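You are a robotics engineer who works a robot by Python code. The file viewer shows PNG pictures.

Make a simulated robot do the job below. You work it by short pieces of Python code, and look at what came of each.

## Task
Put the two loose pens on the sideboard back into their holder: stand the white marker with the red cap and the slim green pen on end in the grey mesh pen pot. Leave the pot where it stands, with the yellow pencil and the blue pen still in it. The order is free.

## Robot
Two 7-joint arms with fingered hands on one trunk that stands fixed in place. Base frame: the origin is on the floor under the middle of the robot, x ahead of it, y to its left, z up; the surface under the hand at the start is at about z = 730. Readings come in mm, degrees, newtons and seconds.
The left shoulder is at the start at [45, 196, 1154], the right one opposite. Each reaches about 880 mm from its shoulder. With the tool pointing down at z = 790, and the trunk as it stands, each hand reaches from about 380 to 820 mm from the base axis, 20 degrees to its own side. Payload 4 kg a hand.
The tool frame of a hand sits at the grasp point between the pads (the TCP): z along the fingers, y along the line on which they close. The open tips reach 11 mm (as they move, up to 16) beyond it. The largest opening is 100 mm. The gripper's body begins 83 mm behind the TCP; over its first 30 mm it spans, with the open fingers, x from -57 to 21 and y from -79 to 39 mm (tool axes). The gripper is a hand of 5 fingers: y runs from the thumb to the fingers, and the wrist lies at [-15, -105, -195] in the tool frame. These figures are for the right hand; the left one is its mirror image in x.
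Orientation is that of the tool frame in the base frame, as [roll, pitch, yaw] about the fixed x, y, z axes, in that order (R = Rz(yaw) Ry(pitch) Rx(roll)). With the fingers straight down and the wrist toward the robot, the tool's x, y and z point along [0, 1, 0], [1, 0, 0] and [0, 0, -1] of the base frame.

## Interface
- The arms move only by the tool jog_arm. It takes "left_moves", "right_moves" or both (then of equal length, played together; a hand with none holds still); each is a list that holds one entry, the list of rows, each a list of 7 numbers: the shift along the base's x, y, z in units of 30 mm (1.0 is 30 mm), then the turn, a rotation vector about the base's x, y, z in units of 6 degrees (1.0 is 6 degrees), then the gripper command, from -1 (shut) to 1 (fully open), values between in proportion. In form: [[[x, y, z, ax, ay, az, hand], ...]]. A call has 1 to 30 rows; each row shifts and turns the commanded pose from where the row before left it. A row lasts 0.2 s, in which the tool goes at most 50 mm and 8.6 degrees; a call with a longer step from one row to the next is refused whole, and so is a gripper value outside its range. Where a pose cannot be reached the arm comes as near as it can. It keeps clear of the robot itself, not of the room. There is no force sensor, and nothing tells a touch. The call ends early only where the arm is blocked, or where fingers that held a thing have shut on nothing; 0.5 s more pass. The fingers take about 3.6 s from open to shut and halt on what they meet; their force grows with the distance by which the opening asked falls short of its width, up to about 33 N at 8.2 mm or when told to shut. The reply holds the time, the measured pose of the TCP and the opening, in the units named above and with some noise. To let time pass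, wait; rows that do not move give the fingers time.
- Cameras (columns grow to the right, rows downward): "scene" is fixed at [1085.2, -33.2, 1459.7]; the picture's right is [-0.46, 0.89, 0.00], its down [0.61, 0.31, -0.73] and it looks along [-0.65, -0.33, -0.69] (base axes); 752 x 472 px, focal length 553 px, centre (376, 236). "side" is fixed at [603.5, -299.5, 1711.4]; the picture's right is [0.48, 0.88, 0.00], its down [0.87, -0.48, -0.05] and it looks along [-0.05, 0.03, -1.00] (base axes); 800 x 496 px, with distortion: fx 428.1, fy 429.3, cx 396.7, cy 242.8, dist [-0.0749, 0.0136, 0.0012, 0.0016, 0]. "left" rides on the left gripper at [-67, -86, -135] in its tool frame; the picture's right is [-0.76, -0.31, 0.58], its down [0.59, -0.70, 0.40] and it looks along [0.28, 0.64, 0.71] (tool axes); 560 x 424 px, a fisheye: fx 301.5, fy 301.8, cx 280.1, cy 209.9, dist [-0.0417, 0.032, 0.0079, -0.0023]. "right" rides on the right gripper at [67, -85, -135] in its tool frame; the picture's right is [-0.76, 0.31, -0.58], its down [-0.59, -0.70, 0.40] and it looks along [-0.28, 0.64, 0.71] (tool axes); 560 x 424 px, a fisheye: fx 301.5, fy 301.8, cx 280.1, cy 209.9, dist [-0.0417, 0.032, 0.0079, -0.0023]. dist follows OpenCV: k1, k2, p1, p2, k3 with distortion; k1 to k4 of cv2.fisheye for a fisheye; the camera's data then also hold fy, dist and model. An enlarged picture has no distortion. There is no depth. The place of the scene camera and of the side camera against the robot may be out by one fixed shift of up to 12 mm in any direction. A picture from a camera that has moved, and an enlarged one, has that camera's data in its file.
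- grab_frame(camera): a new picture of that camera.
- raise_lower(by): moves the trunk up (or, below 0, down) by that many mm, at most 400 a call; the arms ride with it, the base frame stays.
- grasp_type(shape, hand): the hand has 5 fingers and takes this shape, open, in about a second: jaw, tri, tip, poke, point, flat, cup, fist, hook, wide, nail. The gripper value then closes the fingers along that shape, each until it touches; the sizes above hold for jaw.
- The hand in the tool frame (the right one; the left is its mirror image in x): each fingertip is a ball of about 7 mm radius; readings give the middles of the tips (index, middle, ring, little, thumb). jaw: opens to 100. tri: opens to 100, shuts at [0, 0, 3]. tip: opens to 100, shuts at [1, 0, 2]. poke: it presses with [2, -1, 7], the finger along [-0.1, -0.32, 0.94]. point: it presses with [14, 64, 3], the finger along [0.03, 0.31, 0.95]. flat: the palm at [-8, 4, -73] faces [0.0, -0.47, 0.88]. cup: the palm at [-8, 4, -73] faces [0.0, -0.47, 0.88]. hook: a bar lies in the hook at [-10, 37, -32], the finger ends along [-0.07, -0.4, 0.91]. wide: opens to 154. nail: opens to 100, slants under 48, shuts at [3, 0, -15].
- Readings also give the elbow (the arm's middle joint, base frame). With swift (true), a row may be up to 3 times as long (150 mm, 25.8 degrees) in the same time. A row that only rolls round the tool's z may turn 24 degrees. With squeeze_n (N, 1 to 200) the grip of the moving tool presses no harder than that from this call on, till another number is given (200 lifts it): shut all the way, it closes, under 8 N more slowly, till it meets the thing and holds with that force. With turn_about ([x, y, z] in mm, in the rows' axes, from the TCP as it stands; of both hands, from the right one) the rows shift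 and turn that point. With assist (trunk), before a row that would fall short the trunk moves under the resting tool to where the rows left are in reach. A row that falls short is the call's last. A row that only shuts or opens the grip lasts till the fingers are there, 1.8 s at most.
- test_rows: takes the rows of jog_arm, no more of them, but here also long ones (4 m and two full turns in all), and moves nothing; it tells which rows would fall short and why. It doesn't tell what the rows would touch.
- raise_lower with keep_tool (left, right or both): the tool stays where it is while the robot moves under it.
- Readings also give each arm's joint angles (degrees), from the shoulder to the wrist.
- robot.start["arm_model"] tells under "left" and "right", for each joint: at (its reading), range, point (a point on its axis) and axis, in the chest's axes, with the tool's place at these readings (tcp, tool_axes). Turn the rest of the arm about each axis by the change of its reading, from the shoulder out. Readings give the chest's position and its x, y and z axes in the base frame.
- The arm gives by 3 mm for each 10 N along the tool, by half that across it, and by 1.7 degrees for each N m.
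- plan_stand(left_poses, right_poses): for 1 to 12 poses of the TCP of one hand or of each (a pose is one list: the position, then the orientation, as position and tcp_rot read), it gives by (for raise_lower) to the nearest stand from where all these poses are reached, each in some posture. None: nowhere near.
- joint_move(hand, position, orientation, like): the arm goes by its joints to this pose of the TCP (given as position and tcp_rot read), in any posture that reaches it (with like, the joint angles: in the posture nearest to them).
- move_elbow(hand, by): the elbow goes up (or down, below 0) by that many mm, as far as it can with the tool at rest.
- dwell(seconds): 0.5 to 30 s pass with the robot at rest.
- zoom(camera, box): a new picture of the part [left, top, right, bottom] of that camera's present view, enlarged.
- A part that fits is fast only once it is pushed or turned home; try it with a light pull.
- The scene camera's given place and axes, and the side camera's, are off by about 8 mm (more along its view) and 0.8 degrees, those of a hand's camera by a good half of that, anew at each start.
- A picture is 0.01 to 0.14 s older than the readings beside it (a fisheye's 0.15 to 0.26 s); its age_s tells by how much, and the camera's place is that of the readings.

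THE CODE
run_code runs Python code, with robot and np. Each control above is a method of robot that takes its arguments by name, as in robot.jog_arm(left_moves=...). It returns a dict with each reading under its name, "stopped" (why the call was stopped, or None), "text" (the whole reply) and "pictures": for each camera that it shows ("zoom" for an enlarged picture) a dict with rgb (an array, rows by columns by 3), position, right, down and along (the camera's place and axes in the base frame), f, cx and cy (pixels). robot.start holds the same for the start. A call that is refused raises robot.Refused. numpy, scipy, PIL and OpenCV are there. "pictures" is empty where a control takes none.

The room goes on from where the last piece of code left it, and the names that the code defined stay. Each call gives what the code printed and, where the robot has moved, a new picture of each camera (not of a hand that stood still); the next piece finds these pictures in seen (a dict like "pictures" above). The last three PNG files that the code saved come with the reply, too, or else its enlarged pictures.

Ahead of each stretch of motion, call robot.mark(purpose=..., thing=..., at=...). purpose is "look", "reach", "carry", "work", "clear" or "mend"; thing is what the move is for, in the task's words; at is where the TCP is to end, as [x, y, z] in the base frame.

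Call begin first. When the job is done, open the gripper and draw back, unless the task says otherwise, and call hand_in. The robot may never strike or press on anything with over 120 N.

Request:
begin()

```text
The code runs in /workdir/runs/start0.
clock: 0.0
left_position: [622.9, -35.6, 1110.0]
left_tcp_rot: [180.0, 0.1, 90.0]
left_opening: 99.9
left_shape: jaw
left_fingertips: [[-6.2, 54.2, -0.2], [10.3, 56.3, 4.0], [28.6, 58.2, 0.2], [43.2, 53.5, -21.0], [0.1, -58.6, 2.6]]
left_joint angles: [76.0, -7.5, -29.0, 80.9, 11.2, -114.0, 32.8]
left_elbow: [374.6, 137.6, 1067.7]
right_position: [349.5, -399.9, 1070.3]
right_tcp_rot: [180.0, 0.0, 90.1]
right_opening: 99.9
right_shape: jaw
right_fingertips: [[6.2, 55.0, -0.3], [-11.7, 56.4, 4.5], [-28.5, 57.1, 0.6], [-43.0, 53.0, -20.2], [0.2, -57.9, 3.2]]
right_joint angles: [-11.3, 69.1, 55.1, 133.7, 81.1, -98.6, 26.0]
right_elbow: [36.3, -528.2, 1052.1]
trunk travel left (down, up): [-353.0, 394.0]
chest position: [25.2, -0.3, 1154.9]
chest axes: [[0.9964, 0.0002, -0.0848], [-0.0002, 1.0, 0.0002], [0.0848, -0.0001, 0.9964]]
at 0 s; pictures: scene, right, left, side
```

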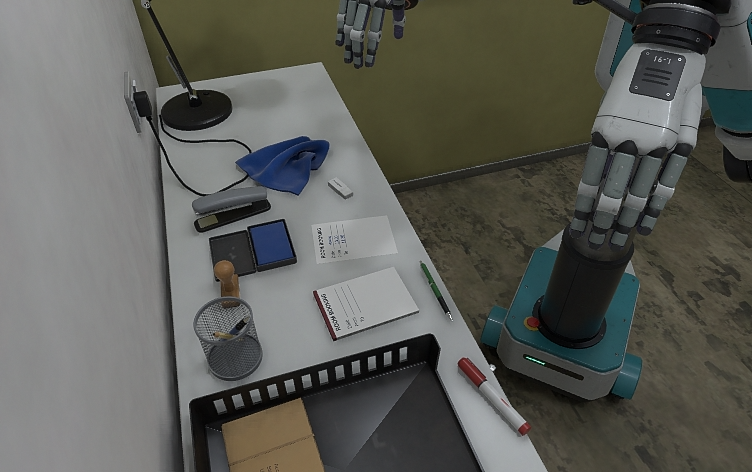

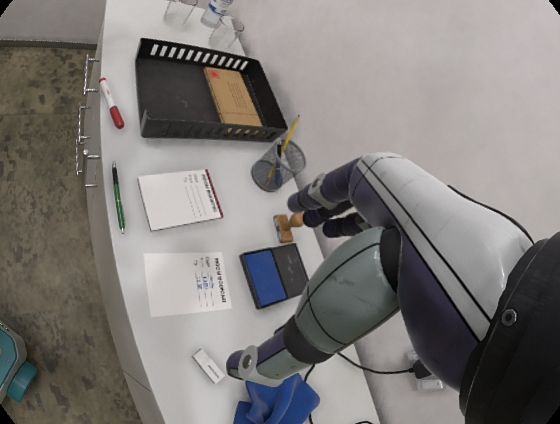

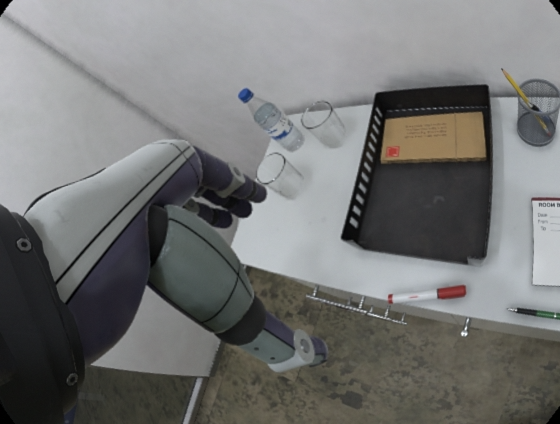

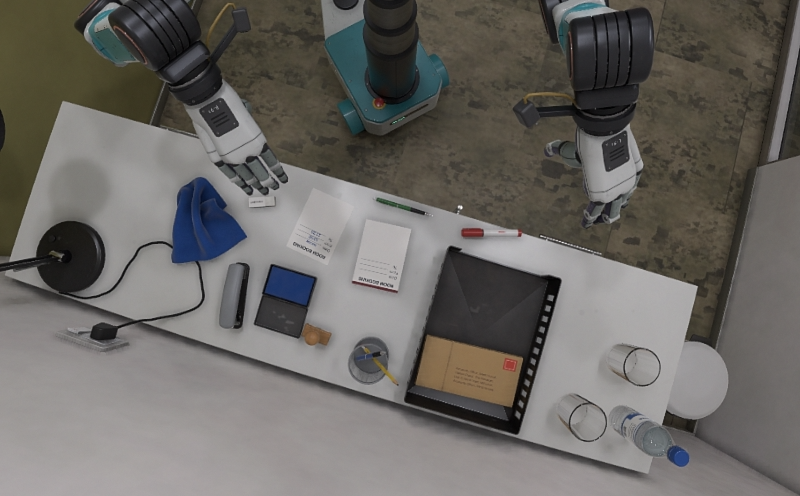

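```python
import json
from PIL import Image
S=robot.start
print(S.keys())
for k,v in S['pictures'].items():
    print(k,{a:b for a,b in v.items() if a!='rgb'})
print(json.dumps(S['arm_model'],default=str))
Z={}
Z['side_pens']=robot.zoom(camera='side',box=[360,160,540,272])['pictures']['zoom']
Z['side_pot']=robot.zoom(camera='side',box=[305,315,440,400])['pictures']['zoom']
Z['scene_pot']=robot.zoom(camera='scene',box=[150,280,310,390])['pictures']['zoom']
for k,v in Z.items():
    print(k,v['rgb'].shape,{a:b for a,b in v.items() if a!='rgb'})
```

```text
dict_keys(['stopped', 'text', 'clock', 'left_position', 'left_tcp_rot', 'left_opening', 'left_shape', 'left_fingertips', 'left_joint angles', 'left_elbow', 'right_position', 'right_tcp_rot', 'right_opening', 'right_shape', 'right_fingertips', 'right_joint angles', 'right_elbow', 'trunk travel left (down, up)', 'chest position', 'chest axes', 'pictures', 'arm_model'])
scene {'position': array([1085.2,  -33.2, 1459.7]), 'right': array([-0.4565,  0.8897,  0.    ]), 'down': array([ 0.6123,  0.3142, -0.7255]), 'along': array([-0.6455, -0.3312, -0.6882]), 'f': 553.0, 'cx': 376.0, 'cy': 236.0, 'age_s': 0.05}
right {'position': array([ 263.3, -333.3, 1205.6]), 'right': array([ 0.308 , -0.7568,  0.5766]), 'down': array([-0.7035, -0.5892, -0.3975]), 'along': array([ 0.6405, -0.2832, -0.7139]), 'f': 301.5, 'cx': 280.1, 'cy': 209.9, 'fy': 301.8, 'dist': array([-0.0417,  0.032 ,  0.0079, -0.0023]), 'model': 'fisheye', 'age_s': 0.186}
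left {'position': array([ 537.8, -103.2, 1245.2]), 'right': array([-0.3076, -0.7563, -0.5775]), 'down': array([-0.7027,  0.5898, -0.398 ]), 'along': array([ 0.6416,  0.2834, -0.7128]), 'f': 301.5, 'cx': 280.1, 'cy': 209.9, 'fy': 301.8, 'dist': array([-0.0417,  0.032 ,  0.0079, -0.0023]), 'model': 'fisheye', 'age_s': 0.174}
side {'position': array([ 603.5, -299.5, 1711.4]), 'right': array([0.4841, 0.875 , 0.    ]), 'down': array([ 0.8737, -0.4834, -0.0547]), 'along': array([-0.0478,  0.0265, -0.9985]), 'f': 428.1, 'cx': 396.7, 'cy': 242.8, 'fy': 429.3, 'dist': array([-0.0749,  0.0136,  0.0012,  0.0016,  0.    ]), 'model': 'radial', 'age_s': 0.036}
{"left": {"at": [76.0, -7.48, -28.96, 80.91, 11.21, -114.0, 32.79], "range": [[-66.0, 170.0], [-23.0, 147.0], [-147.0, 147.0], [2.0, 144.0], [-164.0, 164.0], [-115.0, 115.0], [-172.0, 172.0]], "point": [[19.6, 125.4, 0.2], [19.6, 196.4, 0.2], [118.6, 183.0, -24.4], [354.3, 137.1, -55.7], [413.0, 85.4, 15.6], [477.7, -21.1, 191.3], [514.4, -21.2, 150.4]], "axis": [[0.0, -1.0, 0.0002], [0.2416, 0.0002, 0.9704], [-0.9621, 0.1302, 0.2396], [-0.2275, -0.8676, -0.4422], [-0.3004, 0.4945, -0.8156], [-0.4032, -0.8408, -0.3612], [-0.6675, 0.0002, 0.7446]], "slides": [false, false, false, false, false, false, false], "tcp": [599.1, -36.2, 6.0], "tool_axes": [[-0.0001, 1.0, -0.0003], [0.9964, 0.0001, 0.085], [0.085, -0.0003, -0.9964]]}, "right": {"at": [-11.27, 69.09, 55.12, 133.69, 81.1, -98.6, 25.97], "range": [[-66.0, 170.0], [-23.0, 147.0], [-147.0, 147.0], [2.0, 144.0], [-164.0, 164.0], [-115.0, 115.0], [-172.0, 172.0]], "point": [[19.6, -125.0, 0.3], [19.6, -196.0, 0.3], [12.4, -292.2, -35.7], [17.3, -525.5, -100.3], [87.6, -508.3, -23.1], [208.6, -414.8, 128.6], [245.4, -414.8, 87.7]], "axis": [[0.0, -1.0, 0.0002], [-0.9808, 0.0, 0.195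], [-0.0696, -0.9342, -0.3499], [-0.7004, -0.204, 0.684], [0.5618, 0.4336, 0.7046], [0.3267, -0.8987, 0.2926], [0.6675, 0.0002, -0.7446]], "slides": [false, false, false, false, false, false, false], "tcp": [330.0, -399.8, -56.7], "tool_axes": [[-0.0007, 1.0, -0.0004], [0.9964, 0.0007, 0.085], [0.085, -0.0003, -0.9964]]}}
side_pens (499, 800, 3) {'position': array([ 603.5, -299.5, 1711.4]), 'right': array([0.4841, 0.875 , 0.    ]), 'down': array([ 0.8737, -0.4834, -0.0547]), 'along': array([-0.0478,  0.0265, -0.9985]), 'f': 1885.8, 'cx': 162.5, 'cy': 369.0, 'age_s': 0.036}
side_pot (499, 800, 3) {'position': array([ 603.5, -299.5, 1711.4]), 'right': array([0.4841, 0.875 , 0.    ]), 'down': array([ 0.8737, -0.4834, -0.0547]), 'along': array([-0.0478,  0.0265, -0.9985]), 'f': 2466.4, 'cx': 542.1, 'cy': -415.7, 'age_s': 0.036}
scene_pot (472, 752, 3) {'position': array([1085.2,  -33.2, 1459.7]), 'right': array([-0.4565,  0.8897,  0.    ]), 'down': array([ 0.6123,  0.3142, -0.7255]), 'along': array([-0.6455, -0.3312, -0.6882]), 'f': 2372.9, 'cx': 1002.5, 'cy': -188.8, 'age_s': 0.05}
at 0 s; pictures: 002_zoom.png, 003_zoom.png, 004_zoom.png
```

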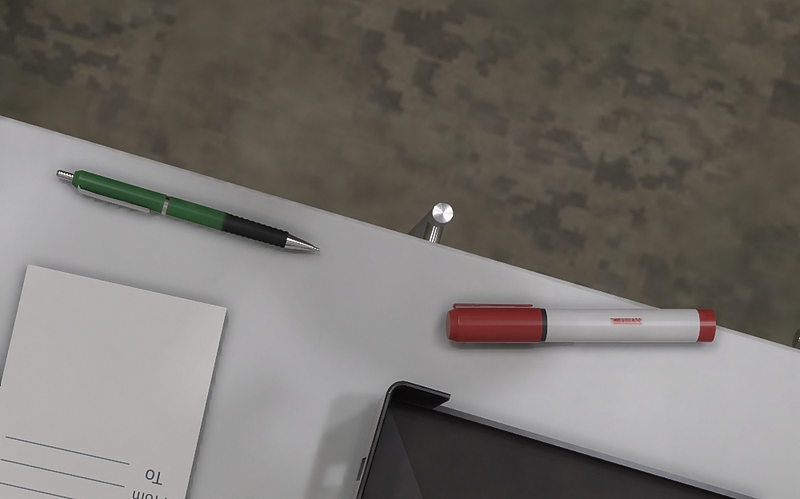

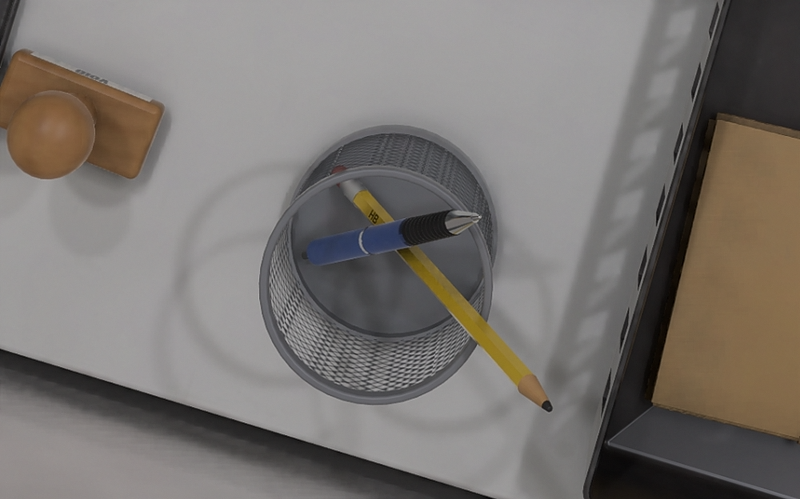

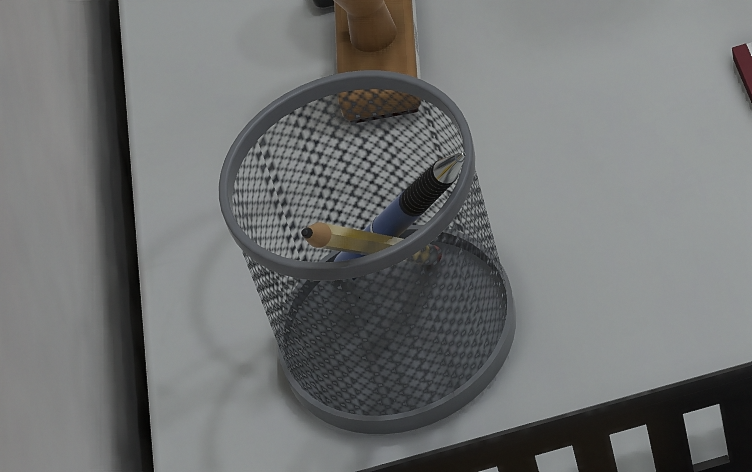

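```python
Z['scene_green']=robot.zoom(camera='scene',box=[370,248,505,333])['pictures']['zoom']
Z['scene_marker']=robot.zoom(camera='scene',box=[410,345,570,445])['pictures']['zoom']
Z['right_pens']=robot.zoom(camera='right',box=[20,65,260,245])['pictures']['zoom']
for k,v in Z.items():
    print(k,v['rgb'].shape,{a:b for a,b in v.items() if a!='rgb'})
```

```text
side_pens (499, 800, 3) {'position': array([ 603.5, -299.5, 1711.4]), 'right': array([0.4841, 0.875 , 0.    ]), 'down': array([ 0.8737, -0.4834, -0.0547]), 'along': array([-0.0478,  0.0265, -0.9985]), 'f': 1885.8, 'cx': 162.5, 'cy': 369.0, 'age_s': 0.036}
side_pot (499, 800, 3) {'position': array([ 603.5, -299.5, 1711.4]), 'right': array([0.4841, 0.875 , 0.    ]), 'down': array([ 0.8737, -0.4834, -0.0547]), 'along': array([-0.0478,  0.0265, -0.9985]), 'f': 2466.4, 'cx': 542.1, 'cy': -415.7, 'age_s': 0.036}
scene_pot (472, 752, 3) {'position': array([1085.2,  -33.2, 1459.7]), 'right': array([-0.4565,  0.8897,  0.    ]), 'down': array([ 0.6123,  0.3142, -0.7255]), 'along': array([-0.6455, -0.3312, -0.6882]), 'f': 2372.9, 'cx': 1002.5, 'cy': -188.8, 'age_s': 0.05}
scene_green (472, 752, 3) {'position': array([1085.2,  -33.2, 1459.7]), 'right': array([-0.4565,  0.8897,  0.    ]), 'down': array([ 0.6123,  0.3142, -0.7255]), 'along': array([-0.6455, -0.3312, -0.6882]), 'f': 3070.8, 'cx': 34.5, 'cy': -66.6, 'age_s': 0.05}
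scene_marker (472, 752, 3) {'position': array([1085.2,  -33.2, 1459.7]), 'right': array([-0.4565,  0.8897,  0.    ]), 'down': array([ 0.6123,  0.3142, -0.7255]), 'along': array([-0.6455, -0.3312, -0.6882]), 'f': 2599.1, 'cx': -159.8, 'cy': -511.3, 'age_s': 0.05}
right_pens (560, 560, 3) {'position': array([ 263.3, -333.3, 1205.6]), 'right': array([ 0.308 , -0.7568,  0.5766]), 'down': array([-0.7035, -0.5892, -0.3975]), 'along': array([ 0.6405, -0.2832, -0.7139]), 'f': 441.1, 'cx': 589.4, 'cy': 408.2, 'age_s': 0.186}
at 0 s; pictures: 005_zoom.png, 006_zoom.png, 007_zoom.png
```

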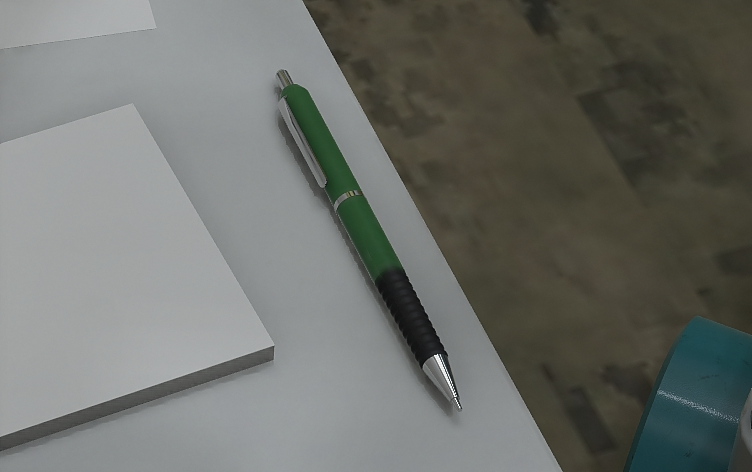

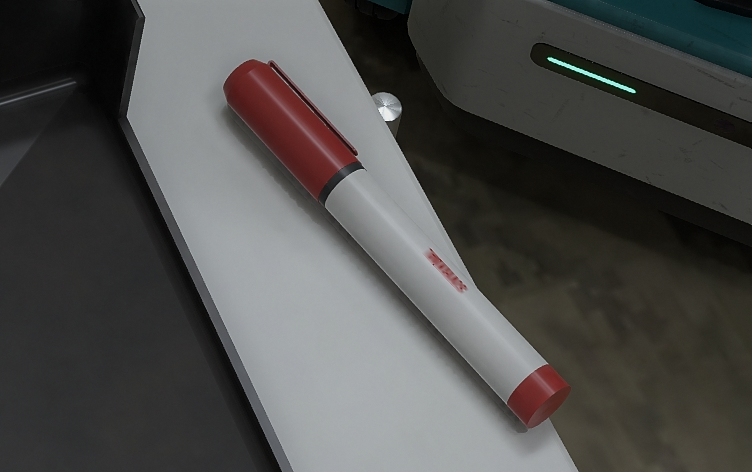

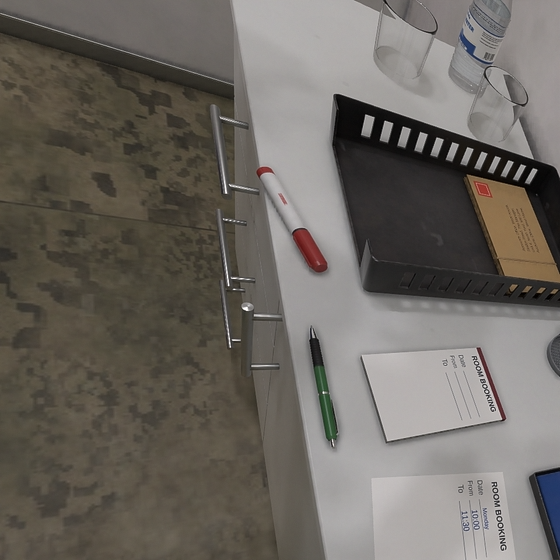

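```python
Z['right_pot']=robot.zoom(camera='right',box=[215,105,345,203])['pictures']['zoom']
Z['left_pens']=robot.zoom(camera='left',box=[375,235,560,375])['pictures']['zoom']
Z['left_pot']=robot.zoom(camera='left',box=[440,60,560,151])['pictures']['zoom']
for k,v in Z.items():
    print(k,v['rgb'].shape,{a:b for a,b in v.items() if a!='rgb'})
```

```text
side_pens (499, 800, 3) {'position': array([ 603.5, -299.5, 1711.4]), 'right': array([0.4841, 0.875 , 0.    ]), 'down': array([ 0.8737, -0.4834, -0.0547]), 'along': array([-0.0478,  0.0265, -0.9985]), 'f': 1885.8, 'cx': 162.5, 'cy': 369.0, 'age_s': 0.036}
side_pot (499, 800, 3) {'position': array([ 603.5, -299.5, 1711.4]), 'right': array([0.4841, 0.875 , 0.    ]), 'down': array([ 0.8737, -0.4834, -0.0547]), 'along': array([-0.0478,  0.0265, -0.9985]), 'f': 2466.4, 'cx': 542.1, 'cy': -415.7, 'age_s': 0.036}
scene_pot (472, 752, 3) {'position': array([1085.2,  -33.2, 1459.7]), 'right': array([-0.4565,  0.8897,  0.    ]), 'down': array([ 0.6123,  0.3142, -0.7255]), 'along': array([-0.6455, -0.3312, -0.6882]), 'f': 2372.9, 'cx': 1002.5, 'cy': -188.8, 'age_s': 0.05}
scene_green (472, 752, 3) {'position': array([1085.2,  -33.2, 1459.7]), 'right': array([-0.4565,  0.8897,  0.    ]), 'down': array([ 0.6123,  0.3142, -0.7255]), 'along': array([-0.6455, -0.3312, -0.6882]), 'f': 3070.8, 'cx': 34.5, 'cy': -66.6, 'age_s': 0.05}
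scene_marker (472, 752, 3) {'position': array([1085.2,  -33.2, 1459.7]), 'right': array([-0.4565,  0.8897,  0.    ]), 'down': array([ 0.6123,  0.3142, -0.7255]), 'along': array([-0.6455, -0.3312, -0.6882]), 'f': 2599.1, 'cx': -159.8, 'cy': -511.3, 'age_s': 0.05}
right_pens (560, 560, 3) {'position': array([ 263.3, -333.3, 1205.6]), 'right': array([ 0.308 , -0.7568,  0.5766]), 'down': array([-0.7035, -0.5892, -0.3975]), 'along': array([ 0.6405, -0.2832, -0.7139]), 'f': 441.1, 'cx': 589.4, 'cy': 408.2, 'age_s': 0.186}
right_pot (560, 560, 3) {'position': array([ 263.3, -333.3, 1205.6]), 'right': array([ 0.308 , -0.7568,  0.5766]), 'down': array([-0.7035, -0.5892, -0.3975]), 'along': array([ 0.6405, -0.2832, -0.7139]), 'f': 1217.0, 'cx': 280.3, 'cy': 519.3, 'age_s': 0.186}
left_pens (560, 560, 3) {'position': array([ 537.8, -103.2, 1245.2]), 'right': array([-0.3076, -0.7563, -0.5775]), 'down': array([-0.7027,  0.5898, -0.398 ]), 'along': array([ 0.6416,  0.2834, -0.7128]), 'f': 443.0, 'cx': -145.5, 'cy': 52.8, 'age_s': 0.174}
left_pot (560, 560, 3) {'position': array([ 537.8, -103.2, 1245.2]), 'right': array([-0.3076, -0.7563, -0.5775]), 'down': array([-0.7027,  0.5898, -0.398 ]), 'along': array([ 0.6416,  0.2834, -0.7128]), 'f': 593.8, 'cx': -358.1, 'cy': 591.1, 'age_s': 0.174}
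at 0 s; pictures: 008_zoom.png, 009_zoom.png, 010_zoom.png
```

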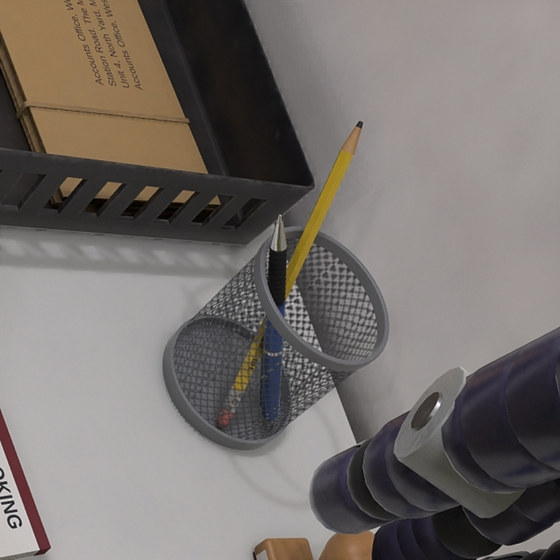

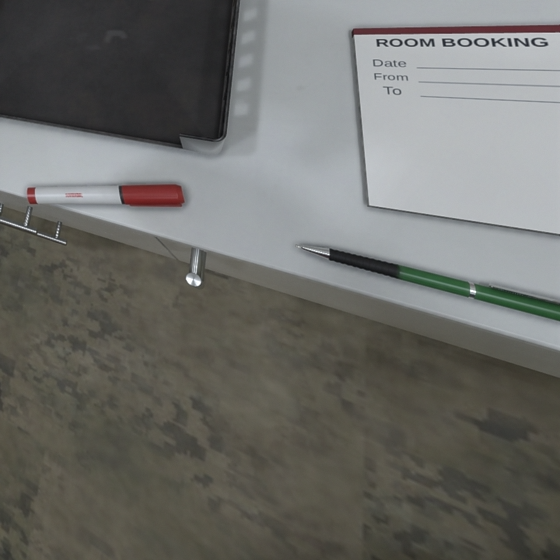

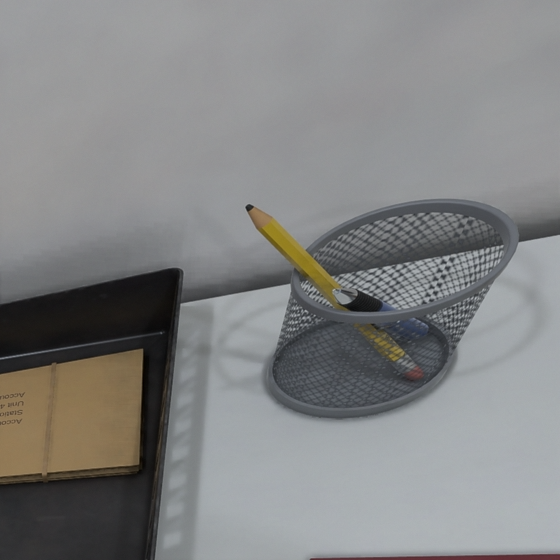

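```python
import cv2
from scipy.spatial.transform import Rotation as Rot
from scipy.optimize import least_squares
np.set_printoptions(precision=2,suppress=True,linewidth=160)
def ray(c,u,v):
    if 'model' in c and c['model']=='fisheye':
        K=np.array([[c['f'],0,c['cx']],[0,c['fy'],c['cy']],[0,0,1]])
        x,y=cv2.fisheye.undistortPoints(np.array([[[u,v]]],float),K,np.array(c['dist'],float))[0,0]
    elif 'model' in c:
        K=np.array([[c['f'],0,c['cx']],[0,c['fy'],c['cy']],[0,0,1]])
        x,y=cv2.undistortPoints(np.array([[[u,v]]],float),K,np.array(c['dist'],float))[0,0]
    else:
        x=(u-c['cx'])/c['f']; y=(v-c['cy'])/c['f']
    d=c['along']+x*c['right']+y*c['down']
    return np.array(c['position'],float),d/np.linalg.norm(d)
def tri(rs):
    A=np.zeros((3,3));b=np.zeros(3)
    for o,d in rs:
        M=np.eye(3)-np.outer(d,d);A+=M;b+=M@o
    p=np.linalg.solve(A,b)
    return p,[np.linalg.norm(np.cross(p-o,d)) for o,d in rs]
def onz(r,z):
    o,d=r;return o+d*(z-o[2])/d[2]
obs={
'g_tip':[('side_pens',320,249.5),('scene_green',461,410),('right_pens',311,324.5),('left_pens',296,246)],
'g_btn':[('side_pens',57,175),('scene_green',281,71),('right_pens',333.5,447)],
'g_ring':[('side_pens',165,205),('scene_green',348,201),('right_pens',324,392),('left_pens',472,290)],
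'm_cap':[('side_pens',447,325),('scene_marker',240,76),('right_pens',321,269),('left_pens',185,196)],
'm_end':[('side_pens',716,325),('scene_marker',549,407),('right_pens',262,169),('left_pens',28,195)],
'pad_c1':[('side_pens',227,307),('scene_green',274,346),('right_pens',362,354.5),('left_pens',369,205)],
'pad_c2':[('side_pens',28,265),('scene_green',133,103),('right_pens',387,441)],
'pencil_tip':[('side_pot',550,410),('scene_pot',304,233),('right_pot',361,121),('left_pot',247,206)],
'blue_tip':[('side_pot',481,217),('scene_pot',462,156),('right_pot',280,214),('left_pot',335,290)],
'eraser':[('side_pot',338,172),('right_pot',223,424),('left_pot',417,374)],
'knob':[('side_pens',442,212),('scene_marker',386,107),('right_pens',247,307),('left_pens',194,281)],
}
for k,o in obs.items():
    rs=[ray(Z[n],u,v) for n,u,v in o]
    p,e=tri(rs)
    print(k,p,np.array(e))
    if k[0] in 'gm':
        for (n,_,_),r in zip(o,rs): print('    ',n,onz(r,736))
```

```text
g_tip [ 540.31 -178.43  736.73] [ 6.67  7.86 11.66  7.51]
     side_pens [ 542.   -171.86  736.  ]
     scene_green [ 530.43 -176.77  736.  ]
     right_pens [ 534.83 -189.83  736.  ]
     left_pens [ 547.76 -177.43  736.  ]
g_btn [ 437.3  -279.63  740.79] [8.49 4.39 9.21]
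     side_pens [ 441.64 -272.7   736.  ]
     scene_green [ 427.78 -279.92  736.  ]
     right_pens [ 436.66 -288.21  736.  ]
g_ring [ 482.25 -237.53  740.2 ] [ 6.21  6.78 10.15  7.95]
     side_pens [ 482.63 -231.09  736.  ]
     scene_green [ 470.02 -238.33  736.  ]
     right_pens [ 479.21 -246.32  736.  ]
     left_pens [ 489.72 -237.06  736.  ]
m_cap [ 605.46 -140.15  738.47] [ 6.8   8.02 12.    6.05]
     side_pens [ 608.24 -133.43  736.  ]
     scene_marker [ 594.86 -137.96  736.  ]
     right_pens [ 600.81 -151.7   736.  ]
     left_pens [ 611.83 -139.29  736.  ]
m_end [671.87 -19.01 739.13] [ 7.37  8.3  11.48  5.97]
     side_pens [675.79 -11.35 736.  ]
     scene_marker [660.99 -16.01 736.  ]
     right_pens [665.51 -30.12 736.  ]
     left_pens [678.89 -18.94 736.  ]
pad_c1 [ 544.09 -235.63  738.78] [ 6.74  6.95 11.53  8.2 ]
pad_c2 [ 471.56 -315.48  741.32] [8.41 3.54 8.77]
pencil_tip [ 804.75 -411.44  879.7 ] [3.52 4.8  8.3  8.23]
blue_tip [ 743.05 -405.19  850.68] [4.35 4.6  8.41 7.87]
eraser [ 724.79 -462.35  727.98] [7.44 7.19 7.14]
knob [ 549.71 -100.59  671.44] [ 7.07  9.16 12.69  6.62]
at 0 s; pictures: none, as the robot has not moved
```

```python
Z['scene_rh']=robot.zoom(camera='scene',box=[305,0,435,82])['pictures']['zoom']
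Z['scene_lh']=robot.zoom(camera='scene',box=[530,140,730,265])['pictures']['zoom']
Z['side_rh']=robot.zoom(camera='side',box=[180,130,314,213])['pictures']['zoom']
def proj(c,P):
    P=np.atleast_2d(np.array(P,float))-c['position']
    X=np.stack([P@c['right'],P@c['down'],P@c['along']],1)
    if c.get('model')=='fisheye':
        K=np.array([[c['f'],0,c['cx']],[0,c['fy'],c['cy']],[0,0,1]])
        return cv2.fisheye.projectPoints(X[None],np.zeros(3),np.zeros(3),K,np.array(c['dist'],float))[0][0]
    if c.get('model'):
        K=np.array([[c['f'],0,c['cx']],[0,c['fy'],c['cy']],[0,0,1]])
        return cv2.projectPoints(X,np.zeros(3),np.zeros(3),K,np.array(c['dist'],float))[0][:,0]
    return np.stack([c['cx']+c['f']*X[:,0]/X[:,2],c['cy']+c['f']*X[:,1]/X[:,2]],1)
def RT(r,h):
    return Rot.from_euler('xyz',r[h+'_tcp_rot'],degrees=True).as_matrix(),np.array(r[h+'_position'],float)
def tips(r,h):
    R,p=RT(r,h);return np.array(r[h+'_fingertips'])@R.T+p
def overlay(c,pts,rad,name,scale=1):
    im=np.ascontiguousarray(c['rgb'].copy())
    if scale!=1: im=cv2.resize(im,None,fx=scale,fy=scale,interpolation=cv2.INTER_CUBIC)
    for P in pts:
        uv=proj(c,P)[0]*scale; d=(P-c['position'])@c['along']
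        cv2.circle(im,(int(round(uv[0])),int(round(uv[1]))),max(1,int(rad*c['f']*scale/d)),(255,255,0),1)
    Image.fromarray(im).save(name)
overlay(Z['scene_rh'],tips(S,'right'),7,'a.png')
overlay(Z['scene_lh'],tips(S,'left'),7,'b.png')
overlay(Z['side_rh'],tips(S,'right'),7,'c.png')
for n,h in [('scene_rh','right'),('scene_lh','left'),('side_rh','right')]:
    print(n,proj(Z[n],tips(S,h)))
```

```text
scene_rh [[372.35 404.3 ]
 [309.52 408.98]
 [251.73 382.58]
 [208.07 289.62]
 [537.68 244.6 ]]
scene_lh [[153.96 365.99]
 [216.36 405.45]
 [297.34 423.96]
 [393.64 366.58]
 [266.92 132.07]]
side_rh [[598.38 312.62]
 [546.5  353.16]
 [487.25 383.4 ]
 [403.47 383.  ]
 [382.97 -39.23]]
at 0 s; pictures: a.png, b.png, c.png
```

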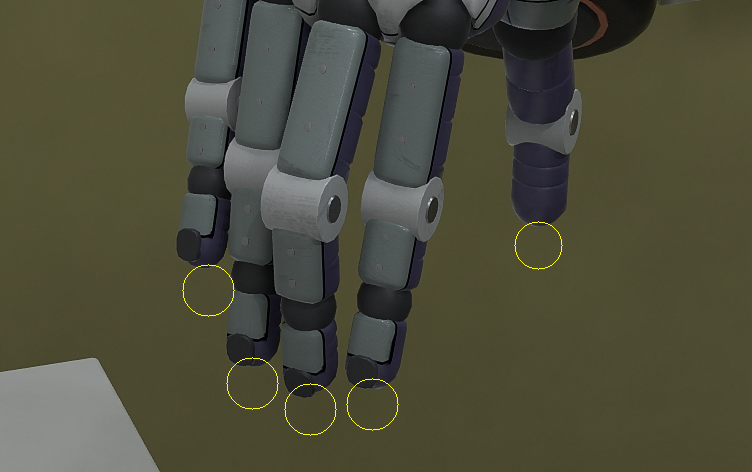

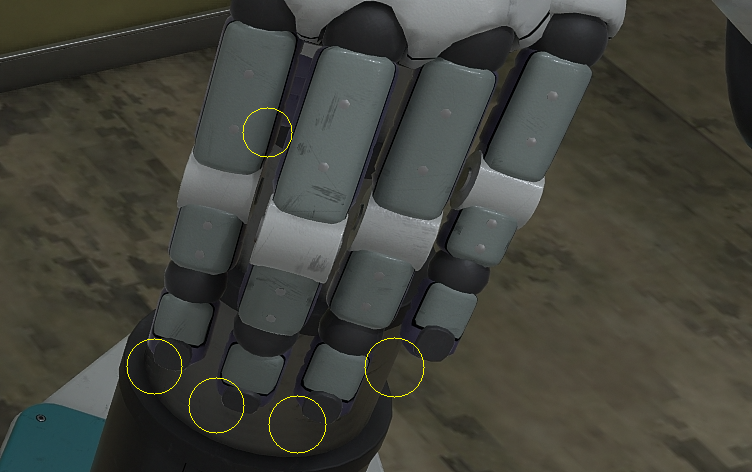

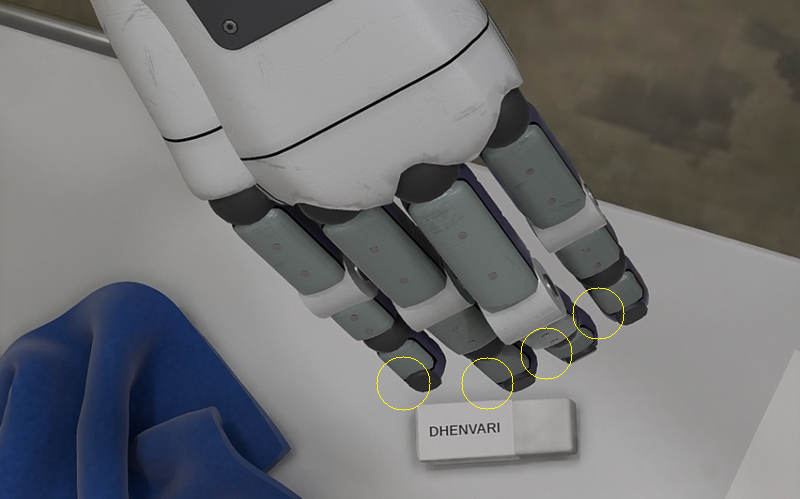

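```python
Z['side_lh']=robot.zoom(camera='side',box=[515,130,675,230])['pictures']['zoom']
Z['right_f']=robot.zoom(camera='right',box=[200,160,420,400])['pictures']['zoom']
Z['left_f']=robot.zoom(camera='left',box=[150,150,370,390])['pictures']['zoom']
overlay(Z['side_lh'],tips(S,'left'),7,'a.png')
overlay(Z['right_f'],tips(S,'right'),7,'b.png')
overlay(Z['left_f'],tips(S,'left'),7,'c.png')
for n,h in [('side_lh','left'),('right_f','right'),('left_f','left')]:
    print(n,proj(Z[n],tips(S,h)))
```

```text
side_lh [[314.16 464.39]
 [359.1  445.39]
 [421.03 419.97]
 [492.18 372.34]
 [139.45 129.46]]
right_f [[232.58  73.99]
 [260.74 105.36]
 [299.61 125.71]
 [366.34 136.01]
 [115.44 409.2 ]]
left_f [[300.6  102.87]
 [272.74 131.04]
 [229.09 152.38]
 [159.03 164.32]
 [420.39 454.53]]
at 0 s; pictures: a.png, b.png, c.png
```

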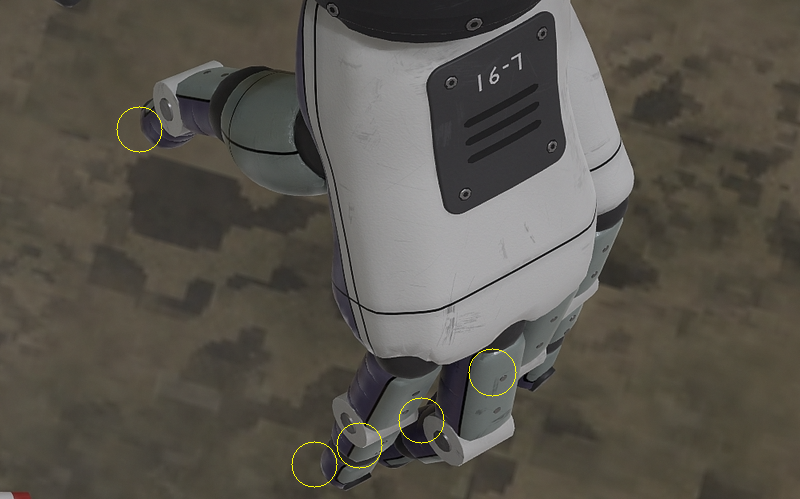

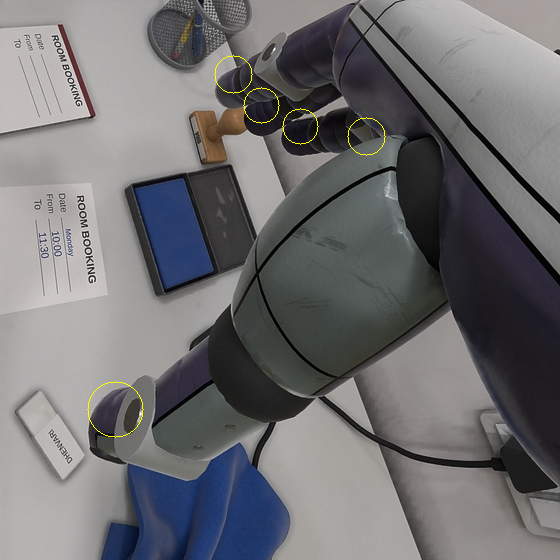

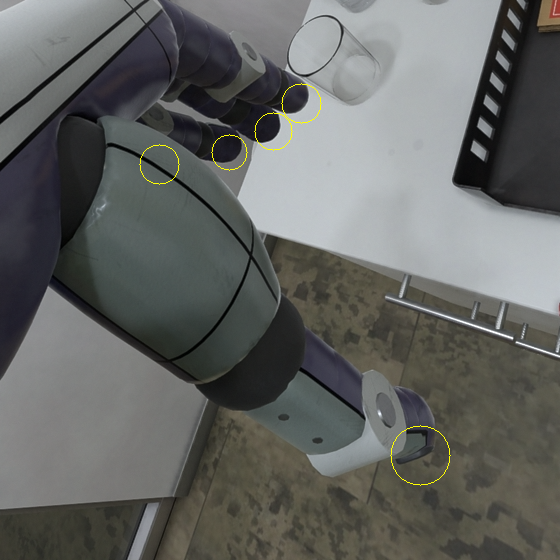

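```python
fobs=[('scene_rh','right',{0:(375,361),1:(311,369),2:(254,340),3:(204,243),4:(539,199)}),
('scene_lh','left',{0:(181,340),1:(250,386),2:(333,392),3:(437,333)}),
('side_rh','right',{0:(620,297),1:(570,336),2:(511,364),3:(418,367)}),
('side_lh','left',{4:(166,124),0:(345,464),3:(533,368)}),
('right_f','right',{0:(235,89),1:(262,119),2:(299,138),4:(117,430)}),
('left_f','left',{0:(289,94),1:(262,124),2:(224,146),4:(406,418)})]
cams=['scene','side','right','left']
def corr(c,x):
    # x: shift (cam axes, mm), rotvec (cam axes, deg)
    R=np.stack([c['right'],c['down'],c['along']],1)
    R2=R@Rot.from_rotvec(np.radians(x[3:])).as_matrix()
    d=dict(c);d['position']=c['position']+R@x[:3];d['right'],d['down'],d['along']=R2.T
    return d
keys=list(obs)
P0=np.array([tri([ray(Z[n],u,v) for n,u,v in obs[k]])[0] for k in keys])
def res(x):
    cx={c:x[6*i:6*i+6] for i,c in enumerate(cams)}
    P=x[24:].reshape(-1,3);r=[]
    for c in cams:
        s=(8,0.6) if c in('scene','side') else (3,0.35)
        r+=list(cx[c][:3]/s[0])+list(cx[c][3:]/s[1])
    for k,p in zip(keys,P):
        for n,u,v in obs[k]:
            o,d=ray(corr(Z[n],cx[n.split('_')[0]]),u,v)
            r+=list(np.cross(p-o,d)/(0.7 if k in('g_tip','pad_c1','pad_c2','pencil_tip','blue_tip','knob') else 1.5))
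    for n,h,o_ in fobs:
        T=tips(S,h)
        for i,(u,v) in o_.items():
            o,d=ray(corr(Z[n],cx[n.split('_')[0]]),u,v)
            r+=list(np.cross(T[i]-o,d)/1.2)
    return np.array(r)
sol=least_squares(res,np.r_[np.zeros(24),P0.ravel()],loss='soft_l1')
CX={c:sol.x[6*i:6*i+6] for i,c in enumerate(cams)}
PT=dict(zip(keys,sol.x[24:].reshape(-1,3)))
print(CX,sol.cost)
def C(n): return corr(Z[n],CX[n.split('_')[0]])
for k in keys:
    print(k,PT[k],np.array(tri([ray(C(n),u,v) for n,u,v in obs[k]])[1]))
```

```text
{'scene': array([ 0.88,  2.97, 15.06, -0.24, -0.28,  0.51]), 'side': array([-2.76,  2.51,  5.81,  0.03, -0.29, -0.46]), 'right': array([ 0.36, -4.7 , -3.97,  0.21, -0.28,  0.22]), 'left': array([ 3.12,  3.71, -5.89,  0.17,  0.23,  0.19])} 20.050176181289984
g_tip [ 539.51 -180.41  735.75] [0.15 0.07 0.19 0.07]
g_btn [ 439.95 -280.88  736.43] [0.74 0.36 0.41]
g_ring [ 481.57 -239.36  738.16] [0.72 0.77 0.95 0.39]
m_cap [ 604.38 -142.35  738.45] [0.53 0.19 0.56 0.81]
m_end [670.13 -22.21 740.46] [0.87 1.33 1.83 0.91]
pad_c1 [ 543.41 -237.42  737.55] [0.77 0.14 0.7  0.29]
pad_c2 [ 474.44 -316.62  737.57] [0.28 0.2  0.1 ]
pencil_tip [ 802.22 -411.55  881.53] [0.34 0.28 0.27 0.37]
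blue_tip [ 741.24 -405.67  851.89] [0.07 0.21 0.24 0.32]
eraser [ 718.23 -459.98  738.21] [0.36 0.66 0.98]
knob [ 548.75 -103.02  671.11] [0.2  0.25 0.35 0.34]
at 0 s; pictures: none, as the robot has not moved
```

```python
rim={'side_pot':[(260,285),(376,166),(493,285),(376,404),(294,201),(459,369),(294,369)],
'scene_pot':[(220,195),(370,71),(475,155),(325,278),(270,103),(440,232)],
'right_pot':[(254,270),(295,226),(390,325),(348,372)],
'left_pot':[(291,282),(440,199),(519,235),(365,322)]}
def fitc(rim,x0):
    def f(x):
        r=[]
        for n,l in rim.items():
            for u,v in l:
                p=onz(ray(C(n),u,v),x[2]); r.append(np.hypot(p[0]-x[0],p[1]-x[1])-x[3])
        return r
    s=least_squares(f,x0);return s.x,np.array(s.fun)
print(fitc(rim,[755,-455,830,42]))
base={'side_pot':[(393,125),(497,228),(320,155)],'scene_pot':[(515,315),(375,433),(280,360)],'right_pot':[(163,365),(243,449)],'left_pot':[(265,378),(330,417),(455,352)]}
print(fitc(base,[755,-455,732,42]))
sp=C('side_pens')
E=[onz(ray(sp,u,v),730) for u,v in [(0,116),(430,241),(800,349)]]
print('edge',E, np.degrees(np.arctan2(*(E[2]-E[0])[1::-1])))
sg=C('scene_green');sm=C('scene_marker')
print('edge scene',[onz(ray(sg,u,v),730) for u,v in [(303,0),(562,471)]],[onz(ray(sm,u,v),730) for u,v in [(319,0),(578,471)]])
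e=(E[2]-E[0]);e/=np.linalg.norm(e);nrm=np.array([e[1],-e[0],0])
def tb(p): return np.array([(p-E[0])@e,(p-E[0])@nrm,p[2]])
for k in keys: print(k,tb(PT[k]))
print('back edge',tb(onz(ray(C('side_pot'),0,350),730)),tb(onz(ray(C('side_pot'),490,498),730)))
print('pen widths',np.linalg.norm(onz(ray(sp,196,204),736)-onz(ray(sp,190,223),736)),np.linalg.norm(onz(ray(sp,600,308.5),739)-onz(ray(sp,600,342.5),739)))
F={k:corr(S['pictures'][k],CX[k]) for k in cams}
p,er=tri([ray(F['scene'],224,270),ray(C('side_pot'),50,134),ray(F['right'],297,219)]);print('stamp knob',p,tb(p),er)
p,er=tri([ray(sp,398,383),ray(F['scene'],433,335),ray(C('right_pens'),372,260),ray(C('left_pens'),222,140)]);print('tray corner top',p,tb(p),er)
p,er=tri([ray(sp,450,397),ray(sm,143,16),ray(C('right_pens'),367,240),ray(C('left_pens'),180,136)]);print('tray corner top2',p,tb(p),er)
p,er=tri([ray(sp,435,408),ray(sm,124,118),ray(C('left_pens'),182,147)]);print('tray lip',p,tb(p),er)
p,er=tri([ray(C('right_pot'),314,188),ray(C('left_pot'),181,269),ray(F['scene'],190,401)]);print('tray back corner',p,tb(p),er)
```

```text
(array([ 748.3 , -452.24,  825.57,   42.02]), array([-1.1 , -1.04, -0.93, -0.42, -1.11, -0.54, -0.77, -1.25,  0.26, -0.58,  0.5 ,  0.73,  0.81,  1.33,  0.39,  1.04,  1.5 , -0.44,  1.68, -0.56,  0.51]))
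(array([ 748.59, -452.73,  733.98,   41.47]), array([-0.53, -0.75, -0.69, -0.14,  0.18, -0.49,  0.87, -0.43,  0.52,  0.06,  1.4 ]))
edge [array([ 397.82, -292.75,  730.  ]), array([ 562.35, -127.33,  730.  ]), array([702.87,  13.65, 730.  ])] 45.12674835345439
edge scene [array([ 400.9 , -289.46,  730.  ]), array([ 542.6 , -147.91,  730.  ])] [array([ 559.34, -130.57,  730.  ]), array([679.57, -10.54, 730.  ])]
g_tip [179.58  21.14 735.75]
g_btn [ 38.14  21.48 736.43]
g_ring [ 96.93  21.67 738.16]
m_cap [252.33  40.26 738.45]
m_end [383.85   2.09 740.46]
pad_c1 [141.94  64.13 737.55]
pad_c2 [ 37.14  71.13 737.57]
pencil_tip [201.13 370.4  881.53]
blue_tip [162.27 323.03 851.89]
eraser [107.55 345.04 738.21]
knob [240.94 -26.91 671.11]
back edge [  0.38 449.39 730.  ] [199.61 449.5  730.  ]
pen widths 10.363033581498005 17.505296380404438
stamp knob [ 649.46 -536.29  791.17] [  4.95 350.15 791.17] [np.float64(1.2496515592289332), np.float64(1.4604631626834599), np.float64(2.632054336386364)]
tray corner top [ 617.58 -186.36  792.15] [230.44  80.67 792.15] [np.float64(0.9554184144079687), np.float64(0.7445433995312029), np.float64(0.9657293905926669), np.float64(1.4782554724536465)]
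tray corner top2 [ 635.2  -167.11  793.32] [256.52  79.58 793.32] [np.float64(0.8815313027620308), np.float64(0.9246062624726419), np.float64(0.9173478644206925), np.float64(0.5765267948887292)]
tray lip [ 638.59 -168.46  743.37] [257.95  82.93 743.37] [np.float64(0.674125064532461), np.float64(0.34219107146651), np.float64(0.371043713013755)]
tray back corner [ 857.6  -427.75  794.3 ] [228.72 421.08 794.3 ] [np.float64(0.3553125865122333), np.float64(0.2451021703099416), np.float64(0.3803256346520725)]
at 0 s; pictures: none, as the robot has not moved
```

```python
AM=S['arm_model']
def fk(q,h='right',r=S,full=False):
    m=AM[h];R=np.eye(3);t=np.zeros(3);pts=[]
    for i in range(7):
        a=np.array(m['axis'][i]);a=a/np.linalg.norm(a);p=np.array(m['point'][i])
        pts.append(R@p+t)
        Ri=Rot.from_rotvec(a*np.radians(q[i]-m['at'][i])).as_matrix()
        t=R@(p-Ri@p)+t;R=R@Ri
    Rc=np.array(r['chest axes']).T;pc=np.array(r['chest position'])
    p=Rc@(R@np.array(m['tcp'])+t)+pc;Rt=Rc@R@np.array(m['tool_axes']).T
    if full: return Rt,p,np.array(pts)@Rc.T+pc
    return Rt,p
print(fk(S['right_joint angles'],full=True))
def ik(R,p,q0,h='right',r=S,w=0.02):
    lo,hi=np.array(AM[h]['range']).T
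    def f(q):
        Rq,pq=fk(q,h,r)
        return np.r_[pq-p,300*Rot.from_matrix(Rq@R.T).as_rotvec(),w*(q-q0)]
    s=least_squares(f,np.clip(q0,lo+1,hi-1),bounds=(lo,hi))
    return s.x,np.linalg.norm(s.fun[:6])
def frame(x,z):
    x=np.array(x,float);z=np.array(z,float);x/=np.linalg.norm(x);z=z-x*(x@z);z/=np.linalg.norm(z)
    return np.stack([x,np.cross(z,x),z],1)
def hd(a): return np.array([np.cos(np.radians(a)),np.sin(np.radians(a)),0])
def pose(R,p): return [float(v) for v in p]+[float(v) for v in Rot.from_matrix(R).as_euler('xyz',degrees=True)]
q0=np.array(S['right_joint angles'])
cand={'g45':(frame(hd(45.3),[0,0,-1]),[470,-250,722]),'g225':(frame(hd(225.3),[0,0,-1]),[470,-250,722]),
'm61':(frame(hd(61.3),[0,0,-1]),[640,-80,725]),'m241':(frame(hd(241.3),[0,0,-1]),[650,-60,725])}
for a in(-60,-45,-30,-15): cand['xdown%d'%a]=(frame([0,0,-1],hd(a)),[755,-465,865])
for a in(-30,-15,0,15,30,45): cand['xup%d'%a]=(frame([0,0,1],hd(a)),[755,-465,880])
for k,(R,p) in cand.items():
    q,er=ik(R,np.array(p),q0)
    ps=robot.plan_stand(right_poses=[pose(R,p)])
    print(k,q,round(er,1),fk(q,full=True)[2][[3,5]].ravel(),ps['text'][:200].replace('\n',' '))
```

```text
(array([[-0.,  1., -0.],
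       [ 1.,  0., -0.],
       [-0., -0., -1.]]), array([ 349.24, -399.93, 1070.11]), array([[  44.78, -125.3 , 1153.51],
       [  44.79, -196.3 , 1153.5 ],
       [  34.57, -292.5 , 1118.24],
       [  34.01, -525.8 , 1053.44],
       [ 110.65, -508.56, 1124.34],
       [ 244.15, -414.97, 1265.12],
       [ 277.31, -414.96, 1221.22]]))
g45 [ 10.47  21.9  -19.08 113.33 -10.99 -95.32  63.74] 0.0 [ 105.01 -315.04  835.73  384.63 -186.71  916.96] by: 0.0
g225 [  38.56   28.29  -22.97   70.39   68.19 -115.   -116.92] 0.0 [ 238.95 -348.46  912.98  555.16 -313.27  917.07] by: -100.0
m61 [ 38.83   0.77 -29.66  72.28 -13.8  -81.08  56.42] 0.0 [ 258.62 -185.81  883.56  540.48  -42.68  919.96] by: -100.0
m241 [  71.6    -6.72   -9.71   10.59   28.33  -99.3  -142.99] 69.2 [ 369.22 -150.94 1046.78  668.9  -108.97  948.37] by: None
solution.py:74: UserWarning: Gimbal lock detected. Setting third angle to zero since it is not possible to uniquely determine all angles.
xdown-60 [ 43.35  31.24 -32.05  57.37 -57.37 -29.41  11.47] 0.1 [ 252.88 -360.43  933.35  566.37 -348.77  880.02] by: -200.0
xdown-45 [ 35.98  26.42  -6.99  59.2   -4.77  -0.57 -59.06] 0.0 [ 230.44 -345.66  904.64  542.74 -401.45  879.93] by: -200.0
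xdown-30 [ 41.72  40.71 -30.78  52.73  -1.43  15.42 -39.56] 0.0 [ 227.91 -408.32  952.95  533.52 -458.55  879.93] by: -200.0
xdown-15 [ 51.41  40.5  -38.41  33.65 -14.84  41.48 -24.4 ] 0.1 [ 259.6  -404.78  982.93  539.38 -516.06  879.96] by: -300.0
xup-30 [ 47.65   2.96  12.44  48.97 -89.91 -53.63 172.  ] 39.7 [ 299.26 -220.51  922.5   611.16 -279.54  900.27] by: -300.0
xup-15 [48.78 -1.83 34.77 46.12 55.42 29.51 11.42] 0.0 [ 301.18 -202.64  923.44  593.88 -312.93  865.07] by: -200.0
xup0 [43.36  0.56 35.31 55.4  60.47  8.34  8.9 ] 0.0 [ 277.8  -217.19  900.57  560.02 -359.8   865.06] by: -200.0
xup15 [ 42.15   5.55  37.13  55.48  75.78 -11.36  -3.58] 0.0 [ 270.04 -247.71  897.92  539.43 -413.84  865.09] by: -200.0
xup30 [ 44.04  40.43 -34.67  46.38  48.93  13.77  93.67] 0.1 [ 236.42 -405.64  958.15  533.5  -471.31  864.98] by: -200.0
xup45 [ 60.56  25.83  49.09  11.63  79.6  -48.37 -27.85] 1.5 [ 303.02 -366.44 1001.58  541.65 -527.41  865.96] by: -300.0
at 0 s; pictures: scene, side
```

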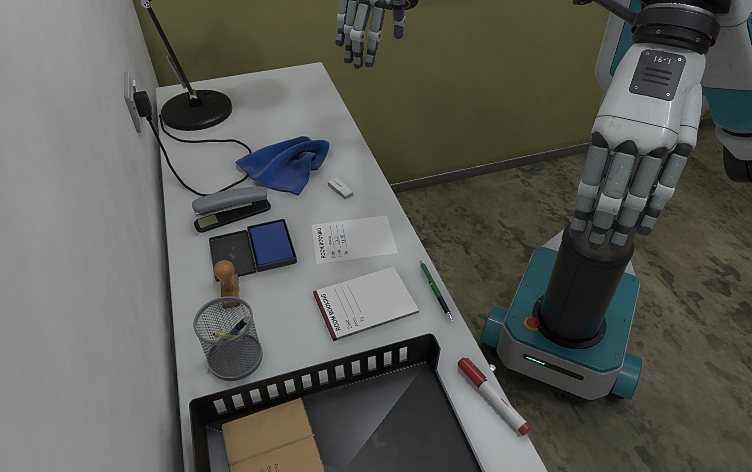

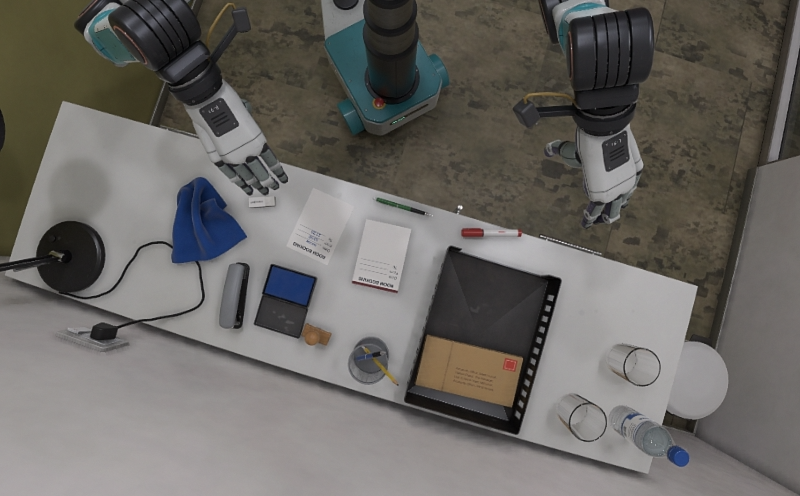

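```python
robot.mark(purpose='reach',thing='slim green pen',at=[512,-208,724])
r=robot.grasp_type(shape='nail',hand='right')
print(r['text'])
def zc(cam,box):
    c=robot.zoom(camera=cam,box=[int(v) for v in box])['pictures']['zoom']
    return corr(c,CX[cam])
a=zc('scene',[305,0,435,82]);b=zc('side',[165,100,315,213]);c=zc('right',[180,140,440,400])
overlay(a,tips(r,'right'),7,'a.png');overlay(b,tips(r,'right'),7,'b.png');overlay(c,tips(r,'right'),7,'c.png')
```

```text
clock: 0.9
left_position: [622.9, -35.5, 1110.0]
left_tcp_rot: [180.0, 0.1, 90.0]
left_opening: 99.9
left_shape: jaw
left_fingertips: [[-6.2, 54.2, -0.2], [10.3, 56.3, 4.0], [28.6, 58.2, 0.2], [43.2, 53.5, -21.0], [0.1, -58.6, 2.6]]
left_joint angles: [76.0, -7.5, -29.0, 80.9, 11.2, -114.0, 32.8]
left_elbow: [374.6, 137.6, 1067.7]
right_position: [349.5, -399.9, 1070.3]
right_tcp_rot: [180.0, 0.0, 90.0]
right_opening: 99.5
right_shape: nail
right_fingertips: [[1.4, 55.2, 0.5], [-9.0, -11.0, -30.3], [-23.7, -15.0, -34.9], [-34.9, -13.9, -41.5], [0.2, -57.9, 3.2]]
right_joint angles: [-11.3, 69.1, 55.1, 133.7, 81.1, -98.6, 26.0]
right_elbow: [36.3, -528.2, 1052.1]
trunk travel left (down, up): [-353.0, 394.0]
chest position: [25.2, -0.3, 1154.9]
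chest axes: [[0.9964, 0.0003, -0.0848], [-0.0002, 1.0, 0.0002], [0.0848, -0.0002, 0.9964]]
at 1 s; pictures: scene, side, a.png, b.png, c.png
```

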